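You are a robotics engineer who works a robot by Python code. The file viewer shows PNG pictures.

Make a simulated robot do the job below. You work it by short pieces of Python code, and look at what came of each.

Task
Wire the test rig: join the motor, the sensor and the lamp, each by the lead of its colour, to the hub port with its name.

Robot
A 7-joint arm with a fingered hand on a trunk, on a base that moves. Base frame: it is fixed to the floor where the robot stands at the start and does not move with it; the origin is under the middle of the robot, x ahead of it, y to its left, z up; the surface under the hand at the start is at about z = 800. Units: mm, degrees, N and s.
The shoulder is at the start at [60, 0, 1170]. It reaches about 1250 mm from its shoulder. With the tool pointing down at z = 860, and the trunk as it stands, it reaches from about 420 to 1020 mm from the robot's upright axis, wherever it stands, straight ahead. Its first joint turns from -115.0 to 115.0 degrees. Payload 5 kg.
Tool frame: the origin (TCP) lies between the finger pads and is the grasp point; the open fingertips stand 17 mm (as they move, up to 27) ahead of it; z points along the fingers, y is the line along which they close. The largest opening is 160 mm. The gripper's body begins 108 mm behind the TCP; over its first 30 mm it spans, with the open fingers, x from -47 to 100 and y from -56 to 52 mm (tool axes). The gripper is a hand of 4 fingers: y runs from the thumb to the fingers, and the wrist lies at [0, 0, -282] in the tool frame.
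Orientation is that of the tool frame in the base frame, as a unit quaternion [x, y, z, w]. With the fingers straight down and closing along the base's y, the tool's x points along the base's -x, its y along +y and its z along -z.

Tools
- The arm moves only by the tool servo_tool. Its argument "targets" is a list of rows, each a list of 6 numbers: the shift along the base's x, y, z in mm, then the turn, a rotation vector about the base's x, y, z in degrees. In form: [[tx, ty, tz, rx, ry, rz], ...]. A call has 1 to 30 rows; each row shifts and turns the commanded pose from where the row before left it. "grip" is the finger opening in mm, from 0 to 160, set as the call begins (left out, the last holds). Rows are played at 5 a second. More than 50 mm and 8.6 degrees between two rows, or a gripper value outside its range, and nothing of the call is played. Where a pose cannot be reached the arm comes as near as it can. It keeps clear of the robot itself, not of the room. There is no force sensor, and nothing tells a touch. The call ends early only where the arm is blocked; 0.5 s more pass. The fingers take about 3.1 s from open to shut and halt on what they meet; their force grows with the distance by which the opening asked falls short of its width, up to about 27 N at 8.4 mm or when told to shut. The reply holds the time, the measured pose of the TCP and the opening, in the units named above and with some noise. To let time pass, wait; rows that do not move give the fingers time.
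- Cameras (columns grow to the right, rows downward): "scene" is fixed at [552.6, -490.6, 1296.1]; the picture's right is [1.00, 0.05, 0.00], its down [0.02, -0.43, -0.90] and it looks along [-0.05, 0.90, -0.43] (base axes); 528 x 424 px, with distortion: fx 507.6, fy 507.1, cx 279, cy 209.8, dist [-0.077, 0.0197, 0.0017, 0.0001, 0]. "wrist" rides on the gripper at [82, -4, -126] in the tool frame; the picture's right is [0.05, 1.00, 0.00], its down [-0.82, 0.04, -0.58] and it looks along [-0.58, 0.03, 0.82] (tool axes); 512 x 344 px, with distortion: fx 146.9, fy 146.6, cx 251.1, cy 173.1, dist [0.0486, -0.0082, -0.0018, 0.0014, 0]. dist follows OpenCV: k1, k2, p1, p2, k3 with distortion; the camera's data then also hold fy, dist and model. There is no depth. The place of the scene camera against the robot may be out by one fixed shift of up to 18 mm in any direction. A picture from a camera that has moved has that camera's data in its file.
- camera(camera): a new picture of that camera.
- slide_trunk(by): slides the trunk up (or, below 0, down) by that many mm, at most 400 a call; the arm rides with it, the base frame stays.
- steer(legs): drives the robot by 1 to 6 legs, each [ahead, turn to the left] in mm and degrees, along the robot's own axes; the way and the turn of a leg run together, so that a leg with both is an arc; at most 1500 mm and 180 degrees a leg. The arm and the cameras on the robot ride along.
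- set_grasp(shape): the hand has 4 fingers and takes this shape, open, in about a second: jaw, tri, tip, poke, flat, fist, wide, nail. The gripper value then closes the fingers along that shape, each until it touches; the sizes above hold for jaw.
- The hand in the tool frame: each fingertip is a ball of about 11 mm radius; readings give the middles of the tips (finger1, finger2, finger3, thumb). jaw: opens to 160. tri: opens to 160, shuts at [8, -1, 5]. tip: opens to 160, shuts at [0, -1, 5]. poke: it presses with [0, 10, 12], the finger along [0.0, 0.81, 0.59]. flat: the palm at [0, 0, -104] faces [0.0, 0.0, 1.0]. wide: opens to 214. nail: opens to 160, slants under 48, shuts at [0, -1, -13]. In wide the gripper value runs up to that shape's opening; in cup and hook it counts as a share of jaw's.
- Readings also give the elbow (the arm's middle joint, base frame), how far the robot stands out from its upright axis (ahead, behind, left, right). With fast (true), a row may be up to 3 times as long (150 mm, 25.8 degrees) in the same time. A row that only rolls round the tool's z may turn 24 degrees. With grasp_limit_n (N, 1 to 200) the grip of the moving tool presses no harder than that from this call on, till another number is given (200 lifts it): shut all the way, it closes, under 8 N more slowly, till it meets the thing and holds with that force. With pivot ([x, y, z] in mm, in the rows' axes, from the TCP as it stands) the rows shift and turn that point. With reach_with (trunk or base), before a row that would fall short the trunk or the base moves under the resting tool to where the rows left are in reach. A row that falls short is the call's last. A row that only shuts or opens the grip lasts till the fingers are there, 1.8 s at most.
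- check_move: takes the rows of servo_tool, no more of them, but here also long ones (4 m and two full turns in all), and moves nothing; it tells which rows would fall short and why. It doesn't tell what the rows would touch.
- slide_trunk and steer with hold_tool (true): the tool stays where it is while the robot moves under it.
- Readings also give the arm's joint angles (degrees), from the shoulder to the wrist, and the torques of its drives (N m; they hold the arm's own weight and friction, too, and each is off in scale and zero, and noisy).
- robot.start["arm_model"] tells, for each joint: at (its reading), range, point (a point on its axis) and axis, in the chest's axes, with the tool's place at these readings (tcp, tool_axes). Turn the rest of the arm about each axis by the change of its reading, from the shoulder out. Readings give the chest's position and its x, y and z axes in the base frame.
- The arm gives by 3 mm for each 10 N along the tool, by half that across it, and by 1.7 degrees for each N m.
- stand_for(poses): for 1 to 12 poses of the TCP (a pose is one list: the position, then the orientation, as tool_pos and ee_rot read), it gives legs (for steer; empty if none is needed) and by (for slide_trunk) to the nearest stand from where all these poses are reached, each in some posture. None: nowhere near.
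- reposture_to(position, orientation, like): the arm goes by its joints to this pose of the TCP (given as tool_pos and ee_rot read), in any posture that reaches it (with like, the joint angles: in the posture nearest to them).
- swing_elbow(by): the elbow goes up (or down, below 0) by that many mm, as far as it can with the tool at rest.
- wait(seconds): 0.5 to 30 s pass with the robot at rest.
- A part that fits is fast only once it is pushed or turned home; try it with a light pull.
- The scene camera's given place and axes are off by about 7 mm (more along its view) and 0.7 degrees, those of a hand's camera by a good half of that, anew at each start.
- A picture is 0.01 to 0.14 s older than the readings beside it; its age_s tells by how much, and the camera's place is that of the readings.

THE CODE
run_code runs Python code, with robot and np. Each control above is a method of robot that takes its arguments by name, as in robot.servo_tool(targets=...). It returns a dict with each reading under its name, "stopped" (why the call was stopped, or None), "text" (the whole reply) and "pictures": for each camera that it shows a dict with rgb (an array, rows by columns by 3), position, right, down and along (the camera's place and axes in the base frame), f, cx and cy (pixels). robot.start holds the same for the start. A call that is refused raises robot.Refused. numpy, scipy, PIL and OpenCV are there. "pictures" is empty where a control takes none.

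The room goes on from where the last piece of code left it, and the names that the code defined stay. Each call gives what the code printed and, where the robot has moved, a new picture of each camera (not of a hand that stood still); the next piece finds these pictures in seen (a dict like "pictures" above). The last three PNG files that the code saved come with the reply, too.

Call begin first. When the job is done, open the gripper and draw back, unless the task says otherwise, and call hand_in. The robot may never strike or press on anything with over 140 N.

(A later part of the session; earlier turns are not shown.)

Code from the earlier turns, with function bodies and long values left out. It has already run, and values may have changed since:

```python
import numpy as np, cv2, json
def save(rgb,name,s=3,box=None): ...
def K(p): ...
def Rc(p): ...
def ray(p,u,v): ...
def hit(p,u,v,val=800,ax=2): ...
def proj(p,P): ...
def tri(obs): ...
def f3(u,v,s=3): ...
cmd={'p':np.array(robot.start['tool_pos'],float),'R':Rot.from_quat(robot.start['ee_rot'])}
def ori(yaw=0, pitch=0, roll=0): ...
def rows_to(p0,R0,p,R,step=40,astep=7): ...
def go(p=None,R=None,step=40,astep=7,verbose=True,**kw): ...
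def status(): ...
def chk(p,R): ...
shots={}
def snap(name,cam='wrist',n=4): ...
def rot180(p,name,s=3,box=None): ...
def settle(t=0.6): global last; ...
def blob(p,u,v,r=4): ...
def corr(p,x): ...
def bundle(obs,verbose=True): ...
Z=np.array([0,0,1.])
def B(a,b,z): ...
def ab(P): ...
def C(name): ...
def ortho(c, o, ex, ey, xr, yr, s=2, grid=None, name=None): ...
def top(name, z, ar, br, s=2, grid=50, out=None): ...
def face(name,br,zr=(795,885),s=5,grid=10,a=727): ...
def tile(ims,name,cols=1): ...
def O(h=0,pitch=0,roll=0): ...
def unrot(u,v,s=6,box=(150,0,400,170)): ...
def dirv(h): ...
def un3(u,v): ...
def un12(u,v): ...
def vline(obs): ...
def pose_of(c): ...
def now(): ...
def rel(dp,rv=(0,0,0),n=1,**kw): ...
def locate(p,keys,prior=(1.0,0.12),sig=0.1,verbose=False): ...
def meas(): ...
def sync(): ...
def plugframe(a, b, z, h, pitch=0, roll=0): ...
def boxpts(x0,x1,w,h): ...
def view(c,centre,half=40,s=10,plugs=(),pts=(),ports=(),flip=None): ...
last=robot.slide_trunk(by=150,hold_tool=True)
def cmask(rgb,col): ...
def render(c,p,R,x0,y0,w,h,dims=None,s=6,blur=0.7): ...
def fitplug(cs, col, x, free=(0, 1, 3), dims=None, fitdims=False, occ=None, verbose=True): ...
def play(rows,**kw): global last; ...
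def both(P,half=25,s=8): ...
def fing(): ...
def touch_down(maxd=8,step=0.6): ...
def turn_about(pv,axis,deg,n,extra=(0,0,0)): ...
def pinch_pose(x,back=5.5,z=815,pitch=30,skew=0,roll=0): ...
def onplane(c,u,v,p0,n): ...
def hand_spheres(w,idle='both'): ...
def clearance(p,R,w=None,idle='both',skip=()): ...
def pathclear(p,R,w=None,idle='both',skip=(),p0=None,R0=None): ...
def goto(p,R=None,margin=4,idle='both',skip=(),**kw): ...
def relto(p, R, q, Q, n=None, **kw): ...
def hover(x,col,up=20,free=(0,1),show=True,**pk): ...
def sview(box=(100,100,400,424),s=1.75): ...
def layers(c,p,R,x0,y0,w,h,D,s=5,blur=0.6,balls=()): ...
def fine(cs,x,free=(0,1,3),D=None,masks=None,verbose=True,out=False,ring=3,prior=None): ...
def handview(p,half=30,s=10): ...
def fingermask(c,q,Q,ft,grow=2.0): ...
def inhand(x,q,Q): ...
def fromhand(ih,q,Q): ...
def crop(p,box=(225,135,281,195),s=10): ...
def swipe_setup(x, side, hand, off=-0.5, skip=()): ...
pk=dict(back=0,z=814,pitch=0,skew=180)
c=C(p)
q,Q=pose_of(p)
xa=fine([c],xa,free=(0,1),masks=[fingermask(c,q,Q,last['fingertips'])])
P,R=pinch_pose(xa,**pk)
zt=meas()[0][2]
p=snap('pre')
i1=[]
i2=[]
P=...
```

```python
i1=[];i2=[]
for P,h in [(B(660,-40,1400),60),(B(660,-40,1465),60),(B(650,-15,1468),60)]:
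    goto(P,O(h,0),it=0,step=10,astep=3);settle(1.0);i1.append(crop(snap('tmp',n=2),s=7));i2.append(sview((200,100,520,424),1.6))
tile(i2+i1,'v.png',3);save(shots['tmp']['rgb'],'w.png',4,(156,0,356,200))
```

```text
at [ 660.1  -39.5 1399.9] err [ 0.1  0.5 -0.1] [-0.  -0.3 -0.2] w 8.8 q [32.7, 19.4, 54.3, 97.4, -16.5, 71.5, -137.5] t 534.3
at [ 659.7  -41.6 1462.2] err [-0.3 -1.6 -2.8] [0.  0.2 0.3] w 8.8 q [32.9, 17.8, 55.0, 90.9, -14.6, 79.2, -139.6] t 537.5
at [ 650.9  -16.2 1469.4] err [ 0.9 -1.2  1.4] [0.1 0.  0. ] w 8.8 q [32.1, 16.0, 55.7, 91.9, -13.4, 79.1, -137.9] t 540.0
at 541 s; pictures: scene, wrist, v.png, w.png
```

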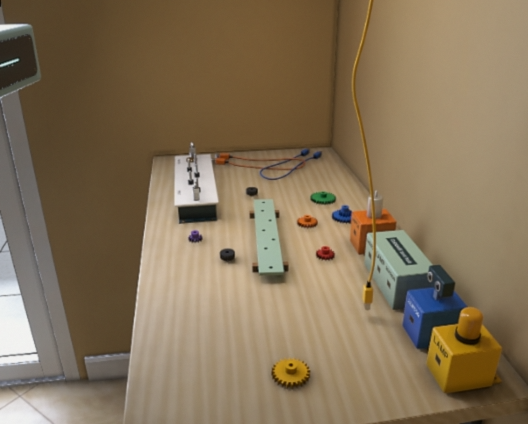

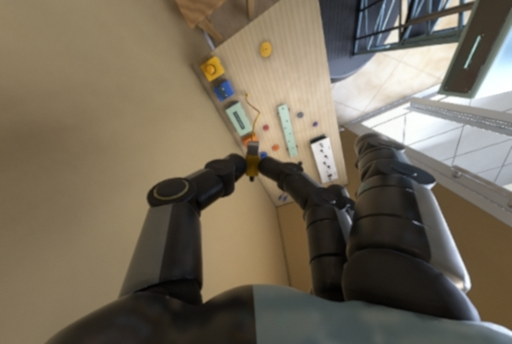

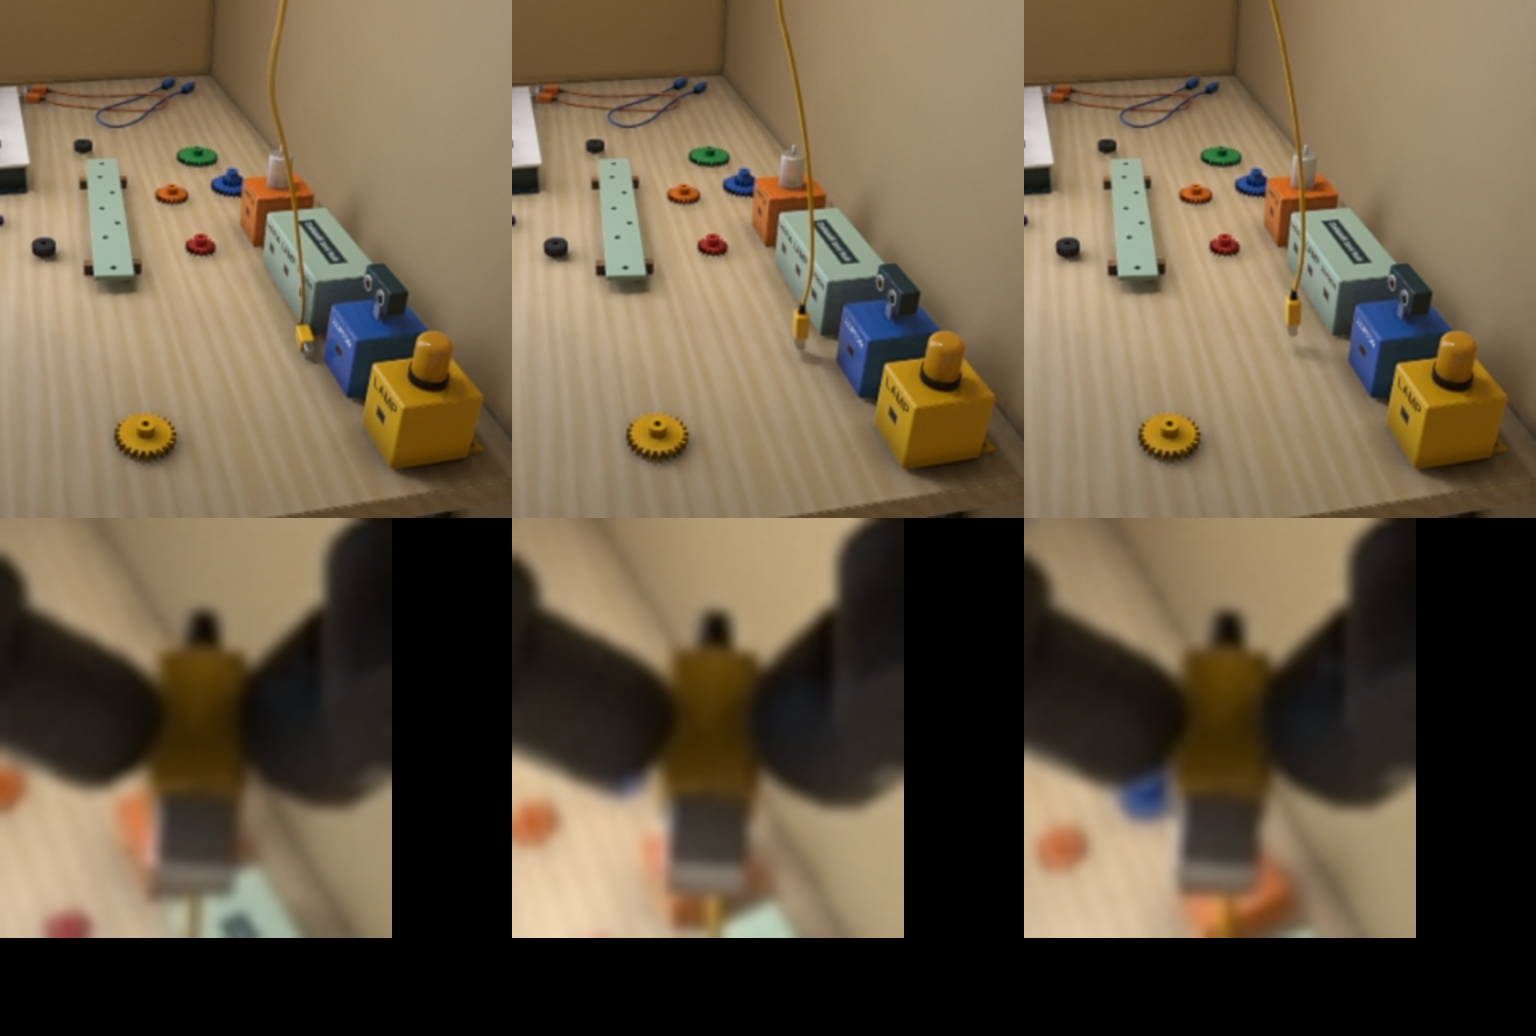

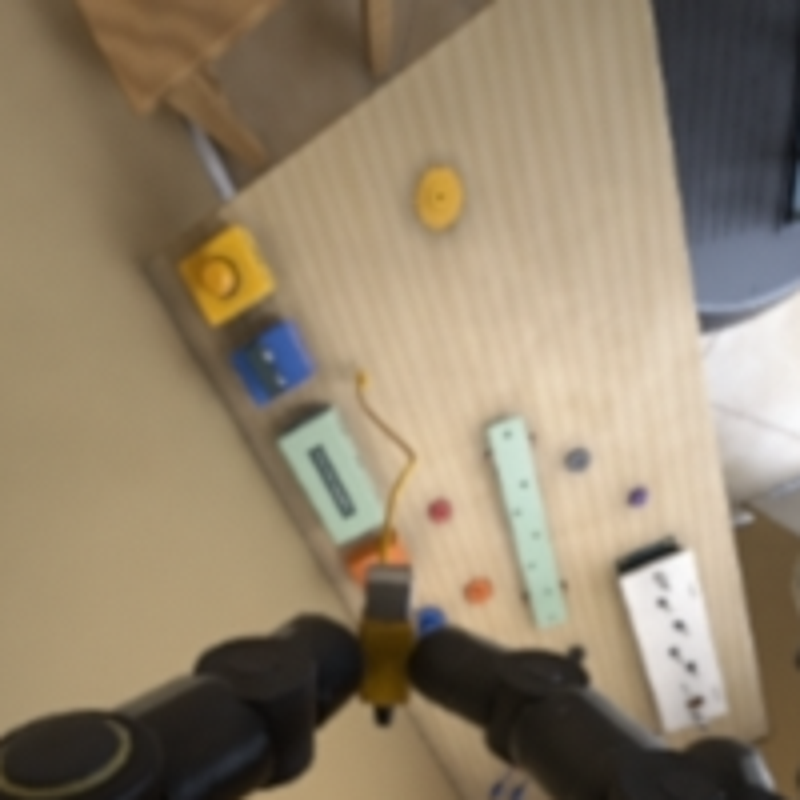

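```python
i2=[]
for P,h in [(B(635,10,1468),60),(B(630,10,1447),60),(B(580,10,1425),60),(B(560,5,1380),60),(B(560,-10,1280),60),(B(570,-50,1160),60)]:
    goto(P,O(h,0),it=0,step=10,astep=3);settle(0.7);i2.append(sview((120,100,440,424),1.6))
tile(i2,'v.png',3);save(snap('tmp')['rgb'],'w.png',2)
```

```text
at [ 635.    11.2 1467.9] err [-0.   1.2 -0.1] [-0.  -0.1 -0.1] w 8.8 q [31.5, 13.9, 56.6, 94.2, -11.8, 78.2, -136.3] t 544.1
at [ 630.8    9.1 1447.3] err [ 0.8 -0.9  0.3] [ 0.1 -0.1 -0.1] w 8.8 q [32.1, 13.6, 56.3, 97.2, -11.7, 75.4, -136.6] t 546.0
at [ 578.8    9.9 1425.5] err [-1.2 -0.1  0.5] [ 0.1 -0.1 -0.1] w 8.8 q [37.5, 5.7, 56.7, 106.2, -5.0, 70.7, -142.3] t 548.7
at [ 559.     4.8 1380.3] err [-1.  -0.2  0.3] [ 0.  -0.1 -0. ] w 8.8 q [38.2, 4.4, 55.9, 112.7, -4.0, 64.8, -143.8] t 551.2
at [ 561.6   -8.  1281.1] err [1.6 2.  1.1] [ 0. -0. -0.] w 8.8 q [36.1, 13.1, 55.6, 119.8, -13.4, 53.4, -136.2] t 554.9
at [ 570.7  -52.1 1158.8] err [ 0.7 -2.1 -1.2] [ 0.1 -0.  -0. ] w 8.7 q [30.1, 25.0, 45.8, 124.2, -27.3, 41.1, -128.9] t 558.6
at 560 s; pictures: scene, wrist, v.png, w.png
```

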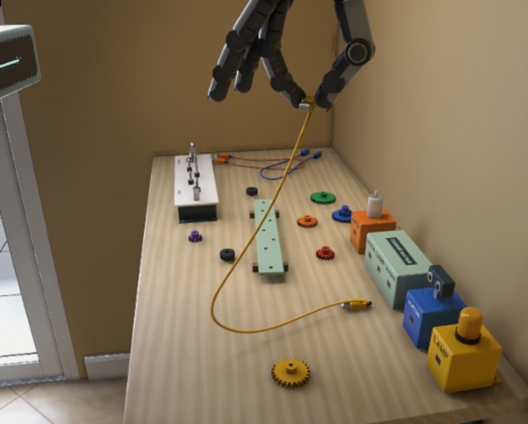

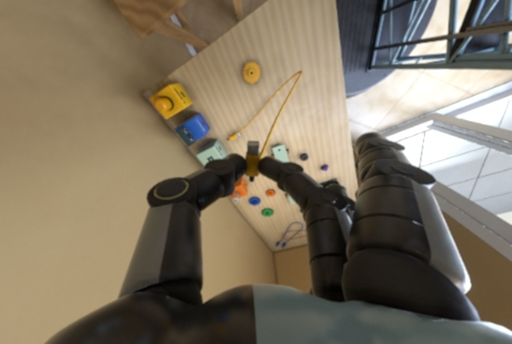

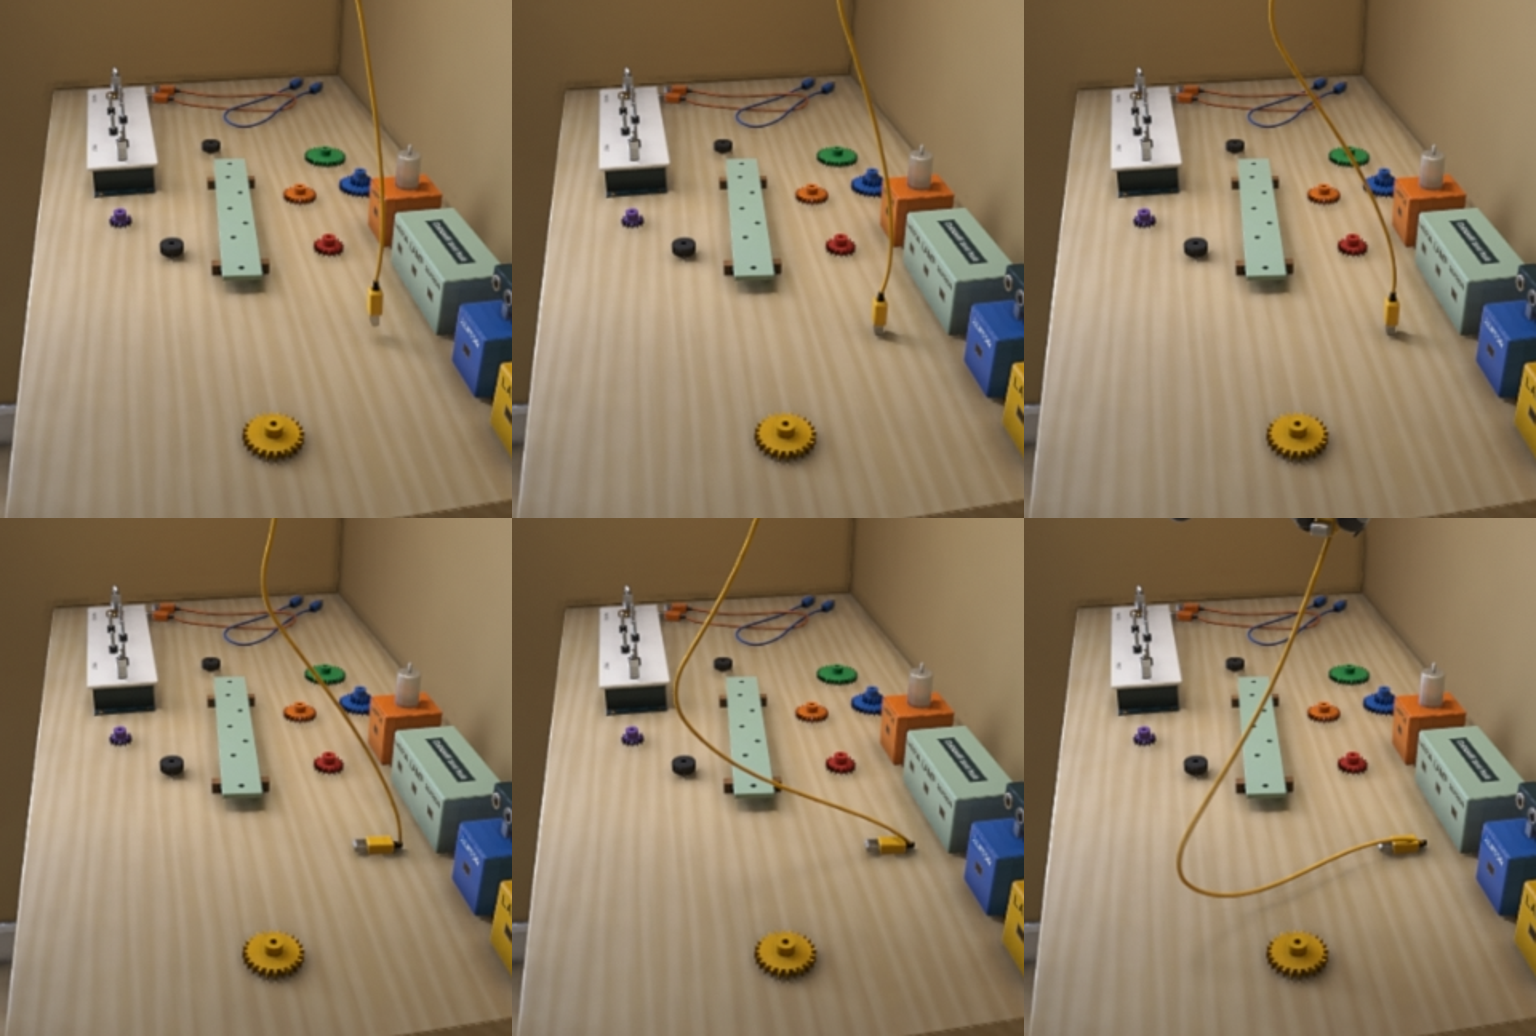

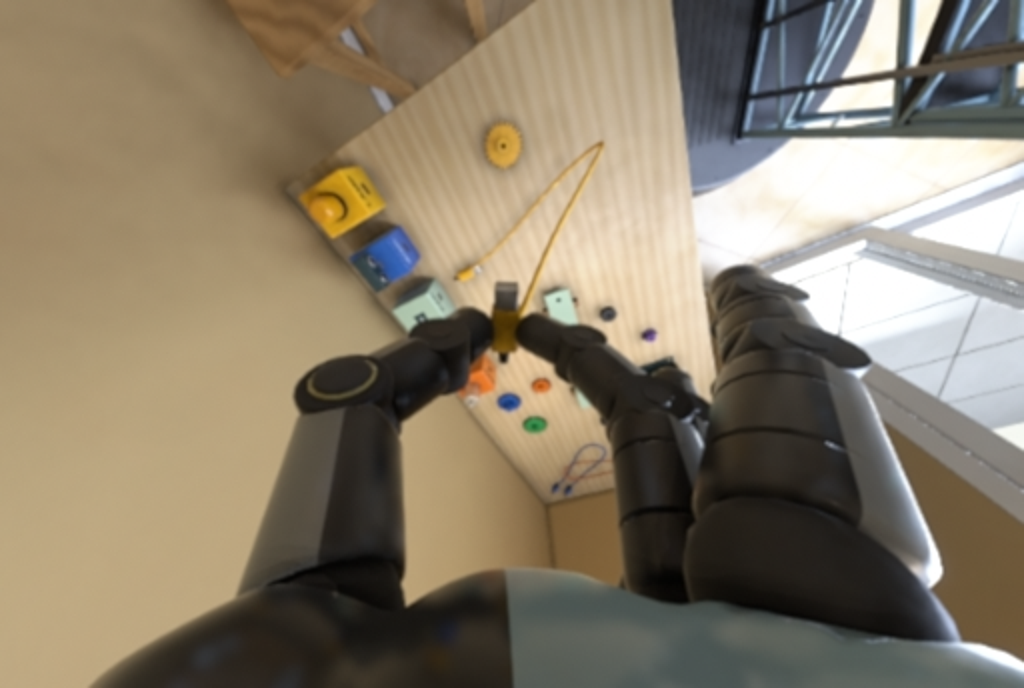

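```python
i2=[]
for P,h in [(B(540,0,1380),45),(B(500,10,1425),30),(B(460,10,1415),20),(B(445,10,1385),20),(B(445,5,1330),20),(B(470,-10,1250),20)]:
    goto(P,O(h,0),it=0,step=12,astep=3);settle(0.7);i2.append(sview((120,100,440,424),1.6))
tile(i2,'v.png',3);save(snap('tmp')['rgb'],'w.png',2)
```

```text
at [ 538.8   -0.9 1378.3] err [-1.2 -0.9 -1.7] [-0.1  0.1  0. ] w 8.7 q [38.3, 0.8, 53.4, 115.3, -0.8, 64.4, -132.5] t 564.3
at [ 500.    12.1 1426.7] err [0.  2.1 1.7] [-0.1  0.3 -0.1] w 8.7 q [41.5, -9.6, 51.7, 115.3, 7.9, 71.1, -125.9] t 566.7
at [ 461.1   10.4 1415.6] err [1.1 0.4 0.6] [-0. -0.  0.] w 8.7 q [-4.2, -10.1, 10.7, 120.7, 1.9, 69.2, -109.0] t 571.9
at [ 444.8    8.1 1385.2] err [-0.2 -1.9  0.2] [ 0.1 -0.1  0.1] w 8.7 q [-4.3, -11.0, 10.4, 125.5, 2.1, 65.3, -109.4] t 574.0
at [ 443.     4.6 1327.7] err [-2.  -0.4 -2.3] [-0.1  0.   0.1] w 8.7 q [-4.5, -8.0, 10.3, 130.6, 1.6, 57.4, -109.2] t 576.2
at [ 469.2   -8.6 1251.6] err [-0.8  1.4  1.6] [-0. -0. -0.] w 8.7 q [-4.0, 0.7, 9.7, 133.0, -0.2, 46.3, -109.1] t 578.9
at 580 s; pictures: scene, wrist, v.png, w.png
```

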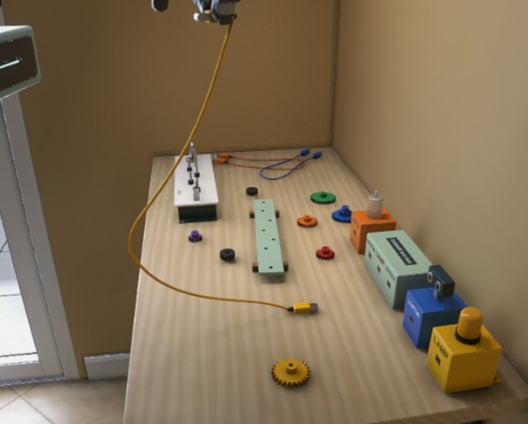

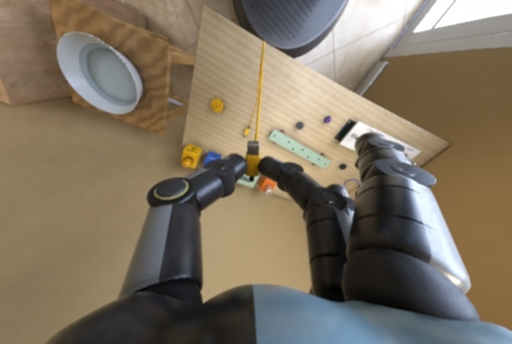

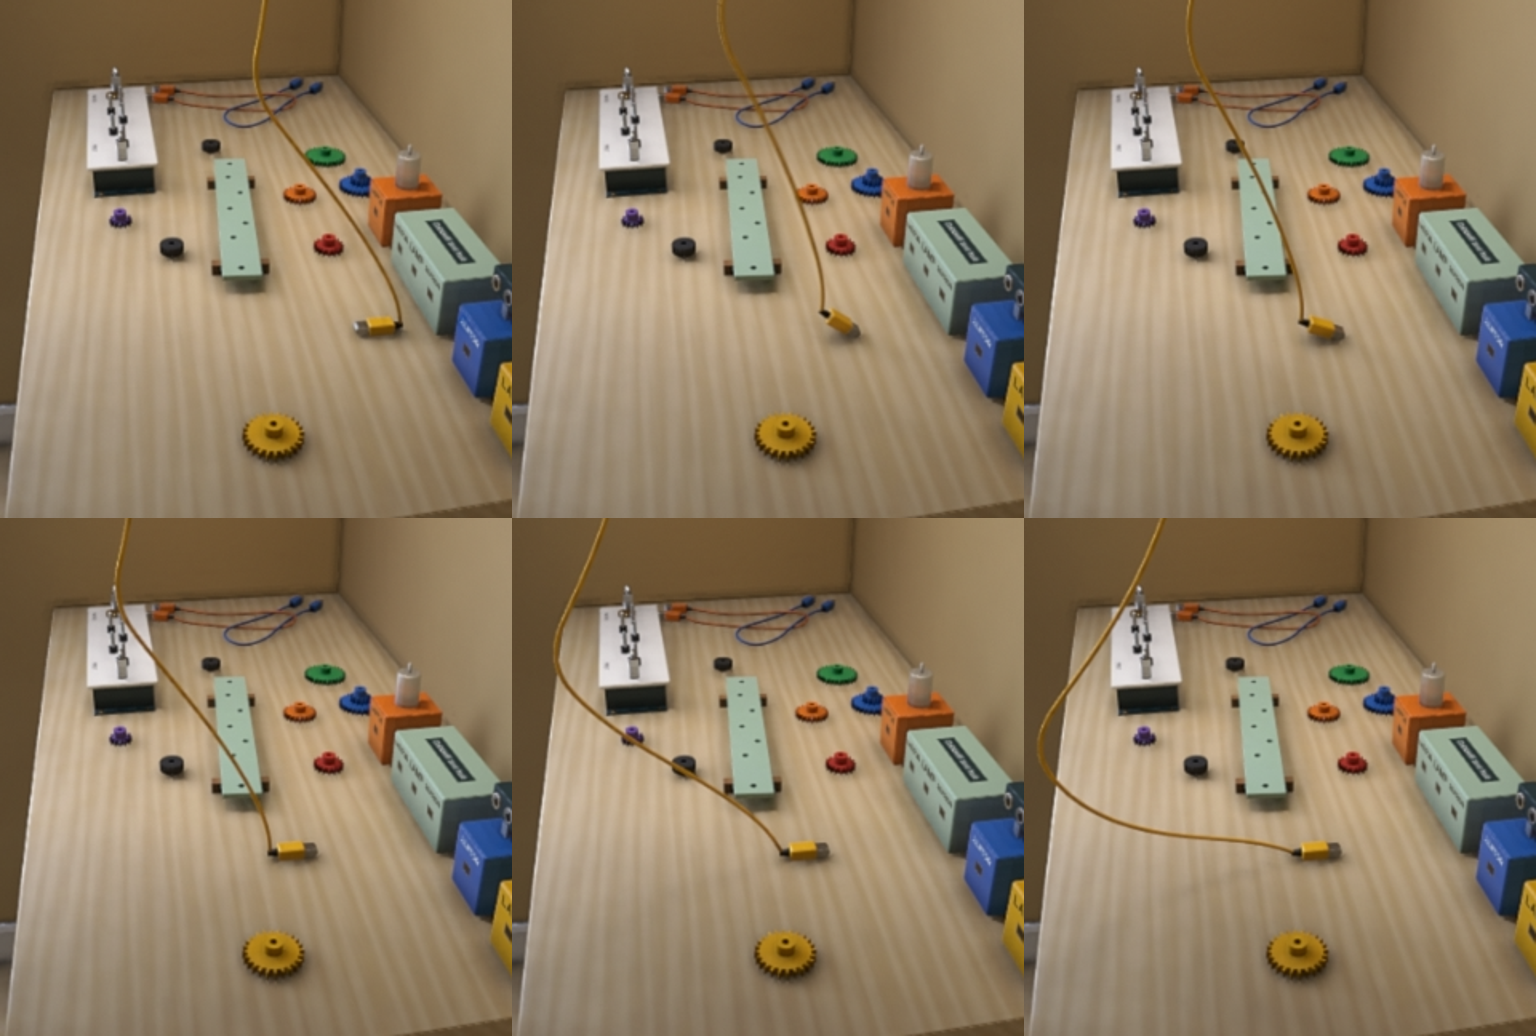

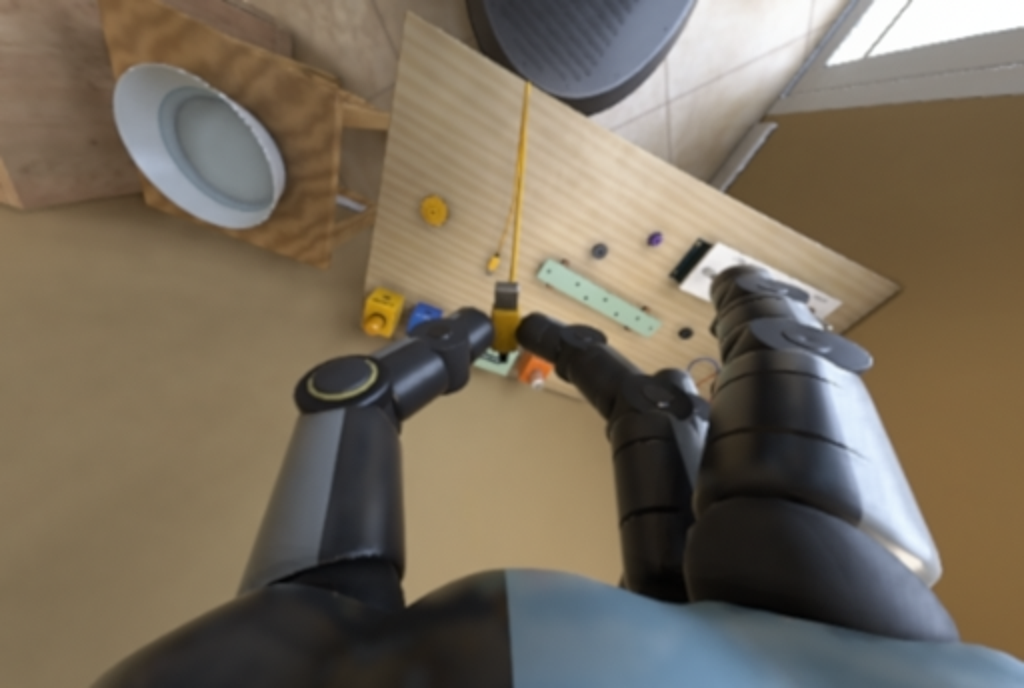

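```python
i2=[]
for P,h in [(B(540,-70,1170),10),(B(590,-150,1080),0),(B(620,-190,980),-10),(B(605,-200,900),-30)]:
    goto(P,O(h,0),it=0,step=12,astep=3);settle(0.7);i2.append(sview((100,150,500,424),1.9))
tile(i2,'v.png',2);save(snap('tmp')['rgb'],'w.png',2)
```

```text
at [ 540.   -71.  1168.7] err [-0.  -1.  -1.3] [ 0.2  0.  -0.4] w 8.7 q [-1.0, 15.4, 5.8, 127.5, -2.3, 37.2, -104.3] t 582.4
at [ 590.4 -149.6 1079.6] err [ 0.4  0.4 -0.4] [ 0.  -0.2  0.2] w 8.7 q [3.2, 28.9, 2.4, 120.8, -2.3, 30.1, -102.5] t 585.9
at [ 618.7 -189.3  979.2] err [-1.3  0.7 -0.8] [ 0.1 -0.2 -0. ] w 8.7 q [4.0, 41.7, -0.6, 114.9, 1.3, 23.3, -98.6] t 589.1
at [ 607.  -201.7  899.5] err [ 2.  -1.7 -0.5] [-0.1  0.2 -0.3] w 8.7 q [2.9, 49.9, -3.4, 113.8, 8.5, 16.8, -86.0] t 591.7
at 592 s; pictures: scene, wrist, v.png, w.png
```

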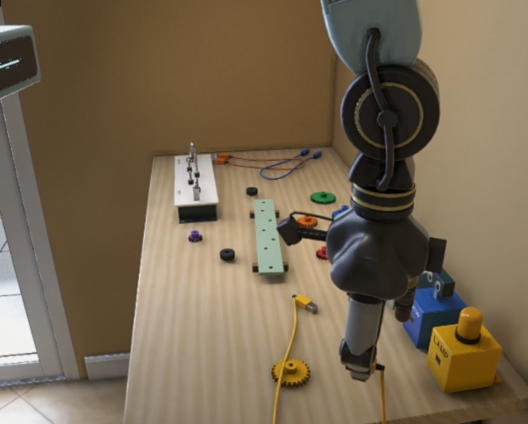

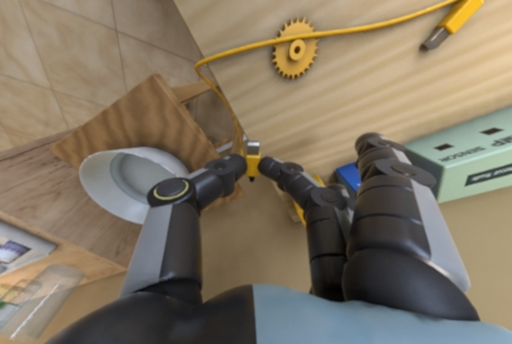

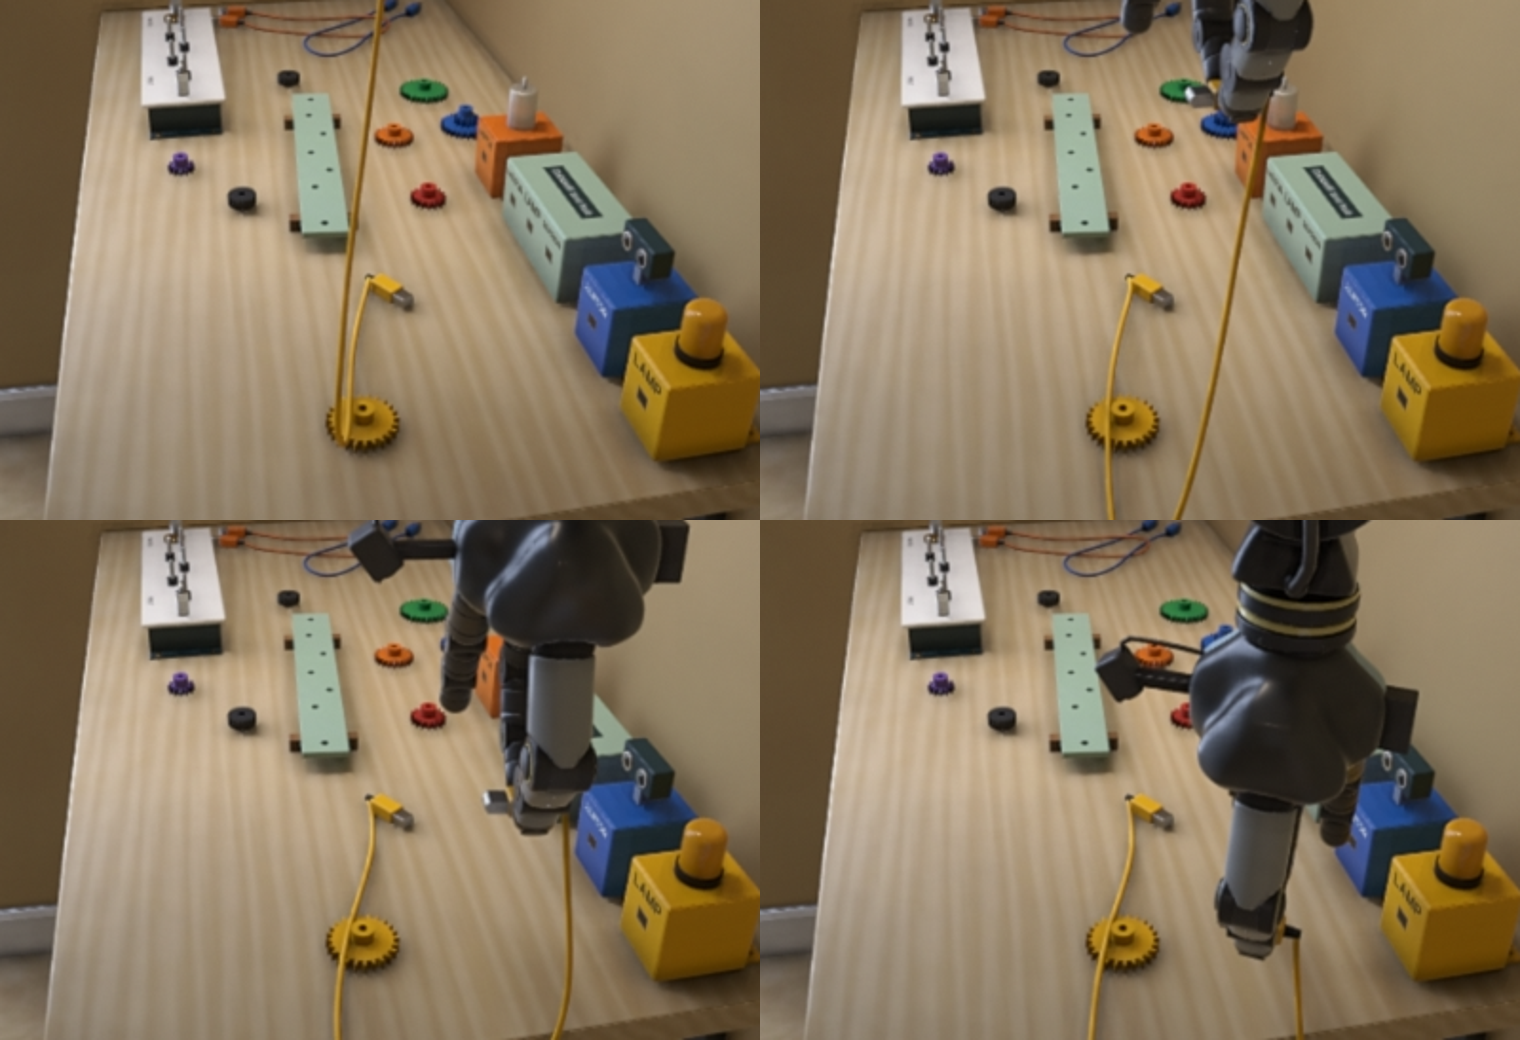

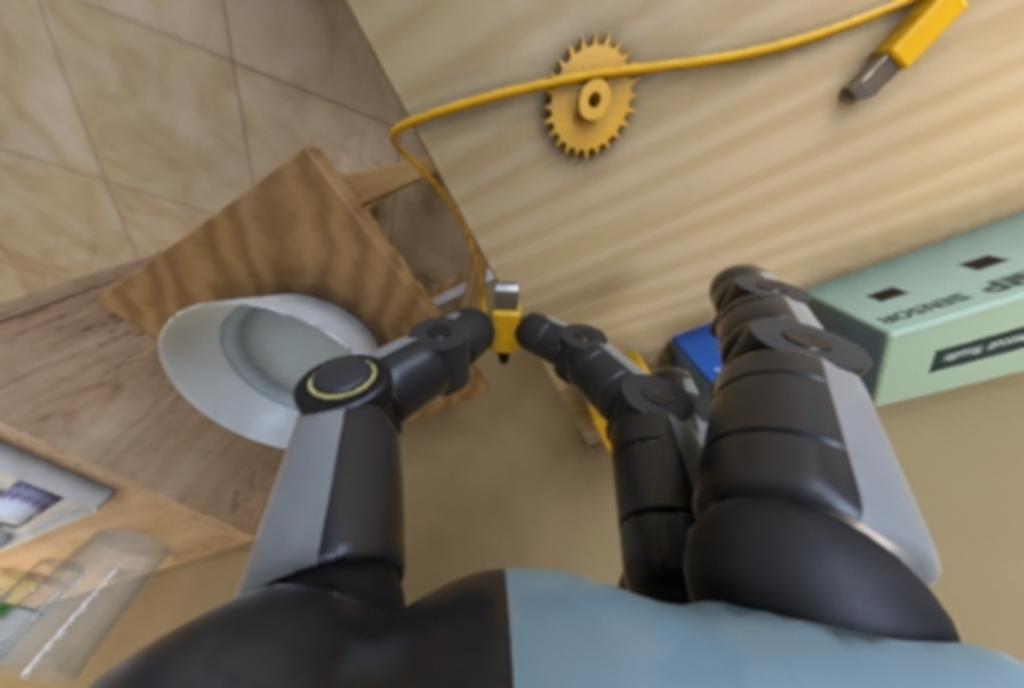

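```python
i2=[]
for P,h in [(B(590,-150,1080),-10),(B(580,-40,1250),0),(B(620,0,1400),0),(B(680,0,1462),0),(B(680,0,1440),0),(B(560,0,1428),0)]:
    goto(P,O(h,0),it=0,step=14,astep=3);settle(0.7);i2.append(sview((120,100,440,424),1.6))
tile(i2,'v.png',3);crop(snap('tmp',n=2),s=7).save('w.png')
```

```text
at [ 589.3 -149.4 1082. ] err [-0.7  0.6  2. ] [-0.  -0.1 -0.1] w 8.7 q [0.2, 28.7, -1.3, 121.0, 1.2, 30.3, -95.2] t 595.7
at [ 580.2  -42.3 1250.8] err [ 0.2 -2.3  0.8] [-0.  -0.2  0.3] w 8.7 q [-6.5, 11.9, 3.8, 119.0, -1.1, 48.9, -92.3] t 599.9
at [ 620.5    2.2 1400.8] err [0.5 2.2 0.8] [-0.   0.3 -0.2] w 8.7 q [-9.1, 8.7, 6.1, 102.6, -0.9, 69.0, -87.3] t 603.5
at [ 678.5   -1.1 1460.3] err [-1.5 -1.1 -1.7] [ 0.1 -0.2  0.2] w 8.7 q [-9.1, 13.8, 6.3, 88.4, -1.5, 77.9, -87.8] t 606.3
at [ 681.5    2.7 1439.4] err [ 1.5  2.7 -0.6] [ 0.1 -0.2 -0.2] w 8.7 q [-9.3, 14.4, 6.4, 90.3, -1.7, 75.3, -86.9] t 608.0
at [ 558.3   -0.3 1427.8] err [-1.7 -0.3 -0.2] [-0.4 -0.   0.3] w 8.7 q [-8.3, 0.9, 6.6, 108.4, -0.5, 70.8, -88.3] t 611.3
at 612 s; pictures: scene, wrist, v.png, w.png
```

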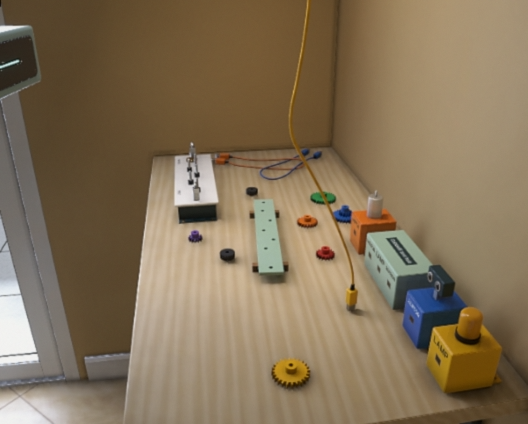

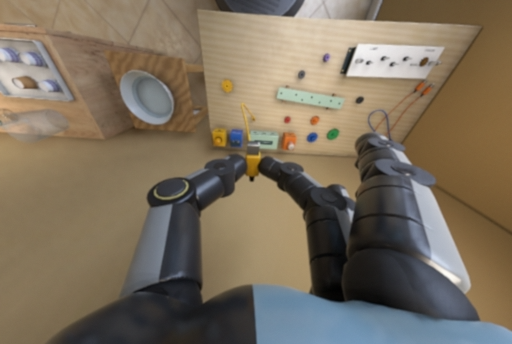

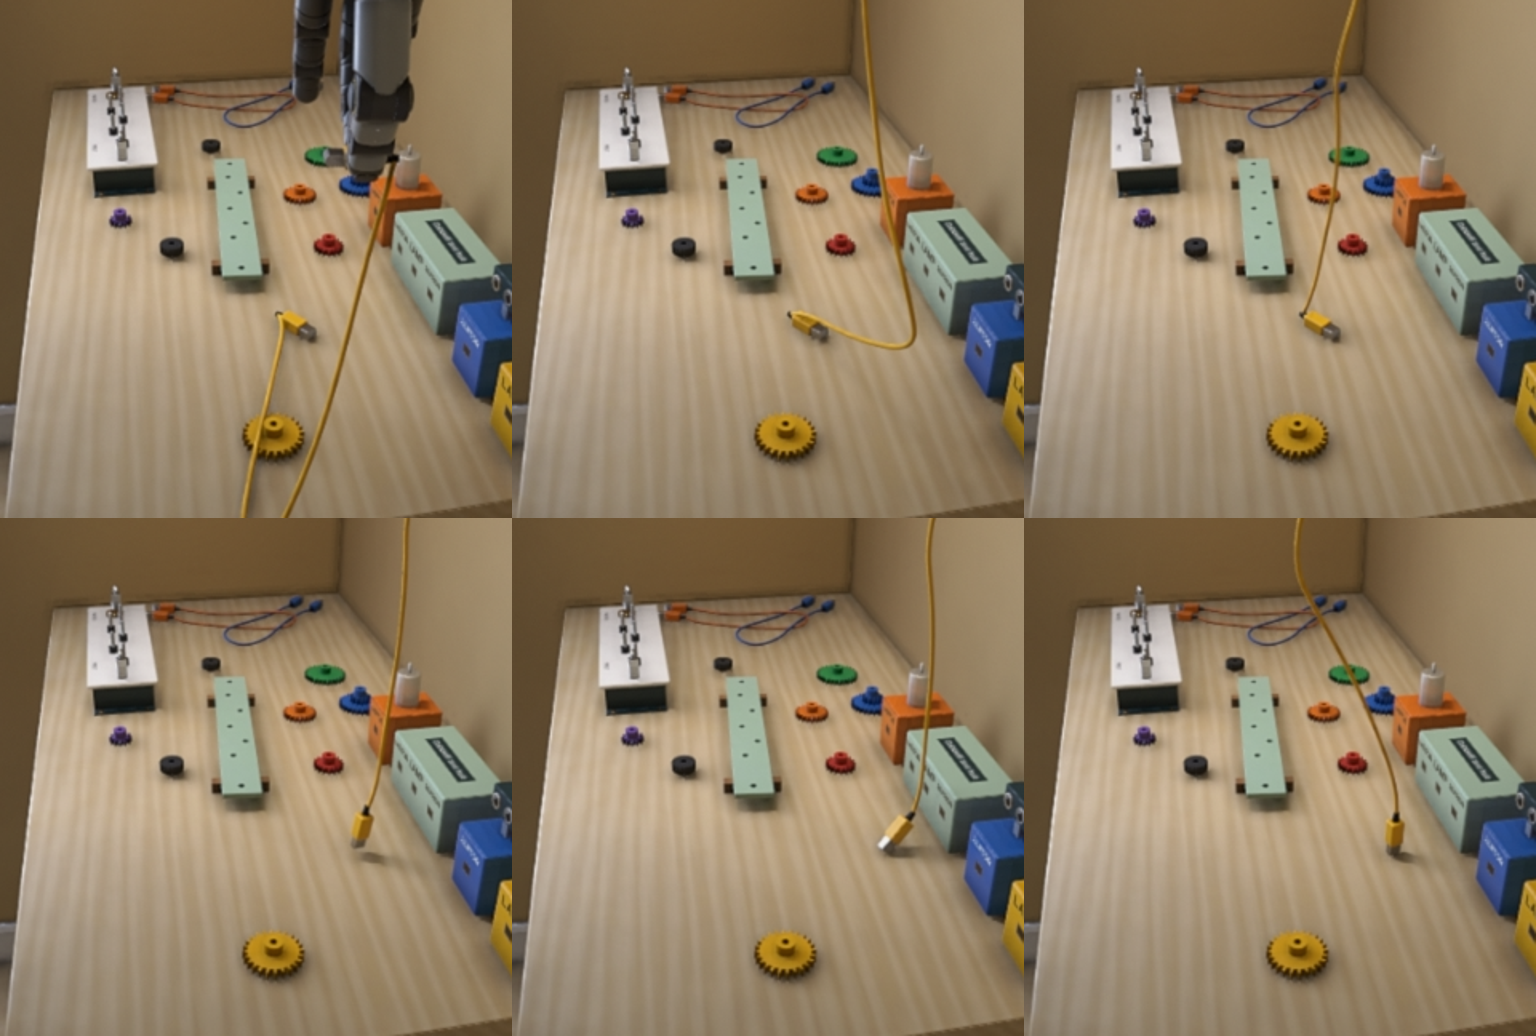

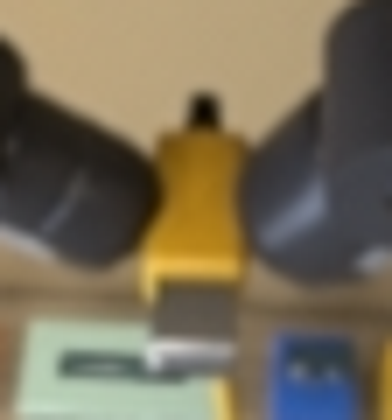

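```python
i2=[]
for P,h in [(B(490,10,1420),25),(B(460,15,1380),35),(B(460,20,1300),35),(B(470,25,1200),35),(B(480,25,1100),35),(B(500,15,1010),30)]:
    goto(P,O(h,0),it=0,step=12,astep=3);settle(0.7);i2.append(sview((100,100,420,424),1.6))
tile(i2,'v.png',3);save(snap('tmp')['rgb'],'w.png',2)
```

```text
at [ 492.8    8.9 1419.6] err [ 2.8 -1.1 -0.4] [ 0.3 -0.  -0.2] w 8.7 q [-9.3, -6.4, 6.1, 116.8, 1.0, 69.5, -112.8] t 614.4
at [ 459.5   16.2 1382.1] err [-0.5  1.2  2.1] [ 0.2  0.1 -0.1] w 8.7 q [-10.6, -8.7, 5.8, 124.1, 1.2, 64.6, -122.2] t 616.7
at [ 458.7   18.4 1299.9] err [-1.3 -1.6 -0.1] [-0.5 -0.1  0.5] w 8.7 q [-11.2, -4.2, 6.5, 131.1, 0.0, 53.1, -120.8] t 619.3
at [ 470.9   24.9 1200. ] err [ 0.9 -0.1 -0. ] [ 0.1 -0.  -0.1] w 8.7 q [-11.7, 5.7, 7.0, 135.7, -1.0, 38.5, -118.4] t 622.2
at [ 479.7   26.  1098.5] err [-0.3  1.  -1.5] [-0.1  0.1 -0.1] w 8.7 q [-14.4, 18.2, 4.3, 137.8, -3.2, 24.0, -116.5] t 625.2
at [ 499.8   13.  1009.6] err [-0.2 -2.  -0.4] [-0.   0.  -0.1] w 8.7 q [-14.9, 30.8, 1.9, 135.6, -4.4, 13.8, -112.1] t 628.0
at 629 s; pictures: scene, wrist, v.png, w.png
```

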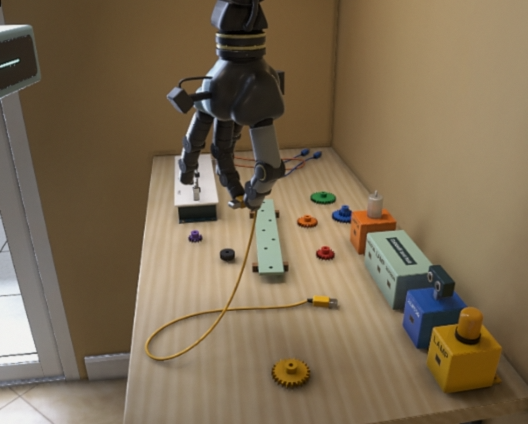

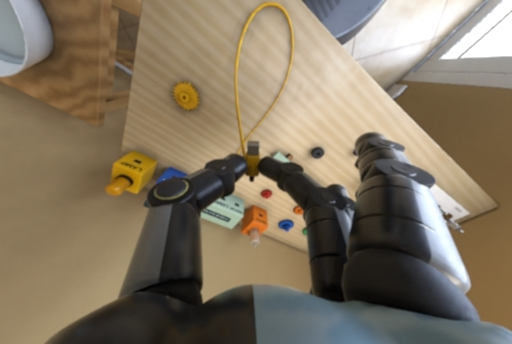

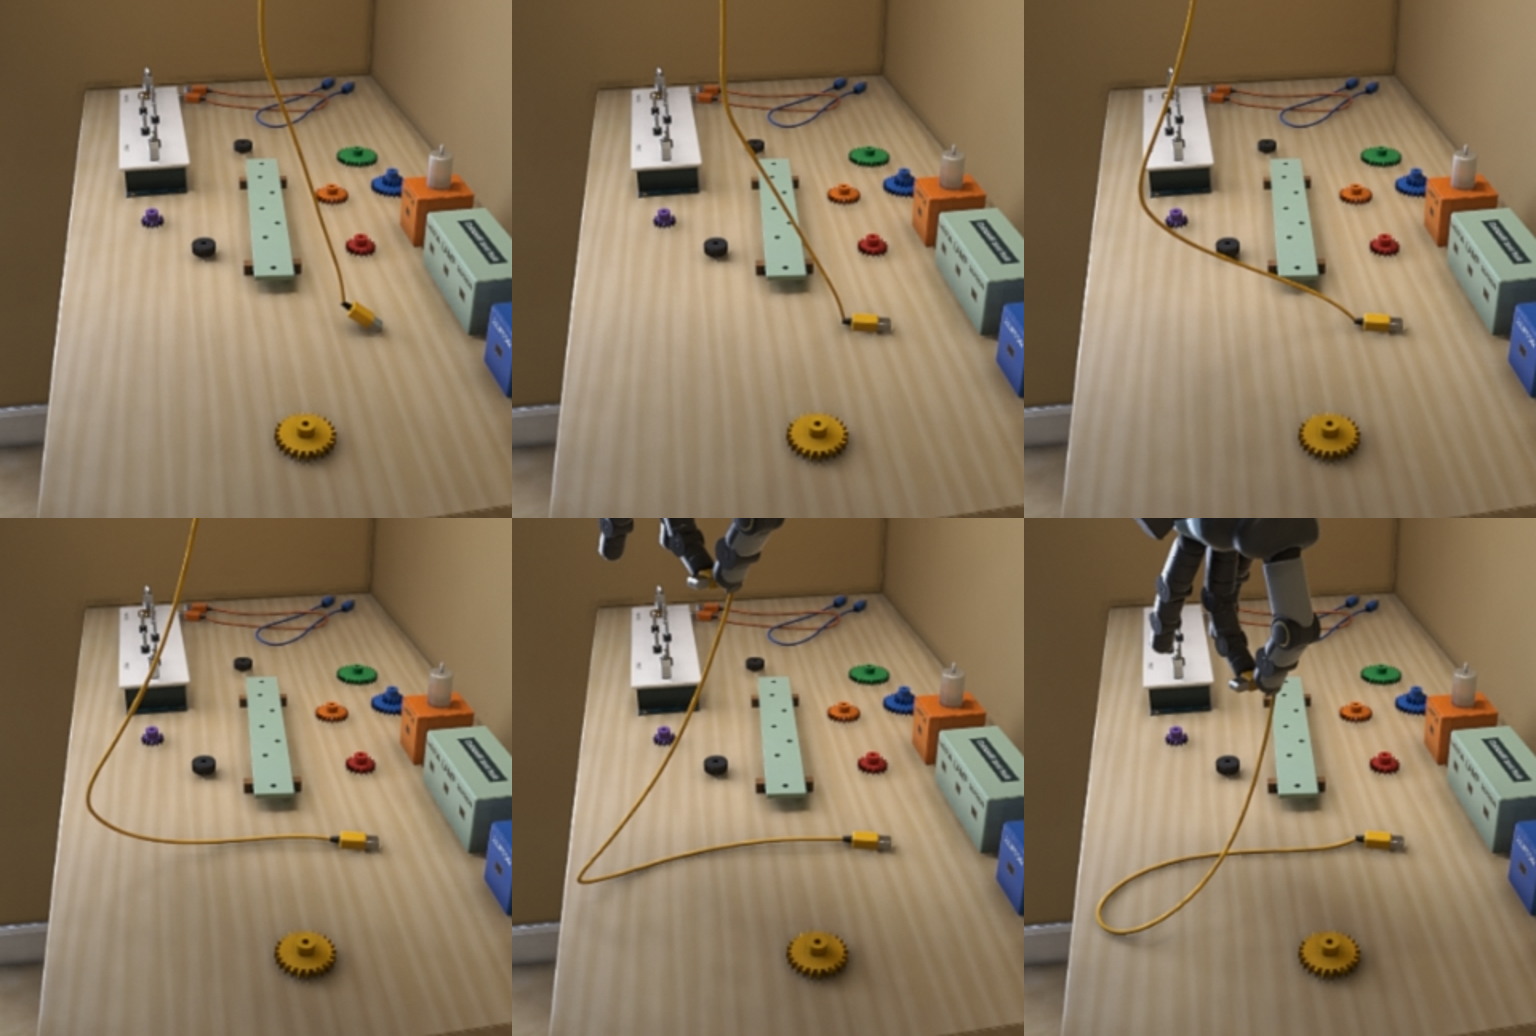

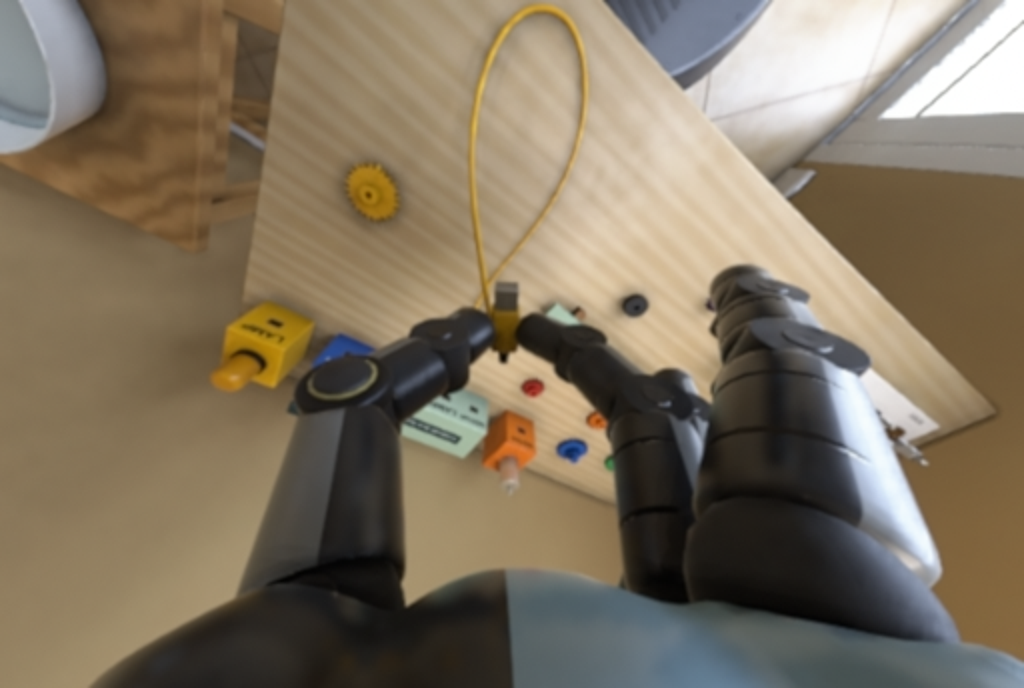

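```python
i2=[]
for P,h in [(B(550,-40,930),50),(B(580,-66,860),75),(B(580,-66,828),78)]:
    goto(P,O(h,0),it=0,step=12,astep=3,margin=2);settle(0.5);i2.append(sview((100,150,500,424),1.9))
sync();rel([0,0,820-cmd['p'][2]],n=3);play([[0]*6],grip=28);settle(1);rel([0,0,40],n=5)
goto(B(560,-30,930),O(0,0),it=0,idle='out');settle(0.5);i2.append(sview((100,150,500,424),1.9))
tile(i2,'v.png',2);snap('tmp');top('tmp',808,(460,720),(-160,60),4,25,'t.png')
```

```text
at [550.7 -38.  932.1] err [0.7 2.  2.1] [ 0.2  0.3 -0.1] w 8.7 q [-6.4, 42.9, 4.1, 127.2, -14.0, 10.5, -129.9] t 630.9
at [579.8 -64.9 861.3] err [-0.2  1.1  1.3] [ 0.1 -0.1  0.1] w 8.7 q [-2.9, 52.4, 5.1, 120.4, -28.5, 8.3, -143.9] t 633.7
at [579.9 -67.6 825.8] err [-0.1 -1.6 -2.2] [-0.   0.1  0. ] w 8.7 q [-3.7, 56.5, 3.8, 118.5, -30.8, 6.0, -144.6] t 635.2
at [559.4 -31.6 930.2] err [-0.6 -1.6  0.2] [0.2 0.4 0.3] w 27.2 q [-12.6, 43.3, -2.0, 125.8, 8.4, 11.4, -100.3] t 643.7
at 644 s; pictures: scene, wrist, v.png, t.png
```

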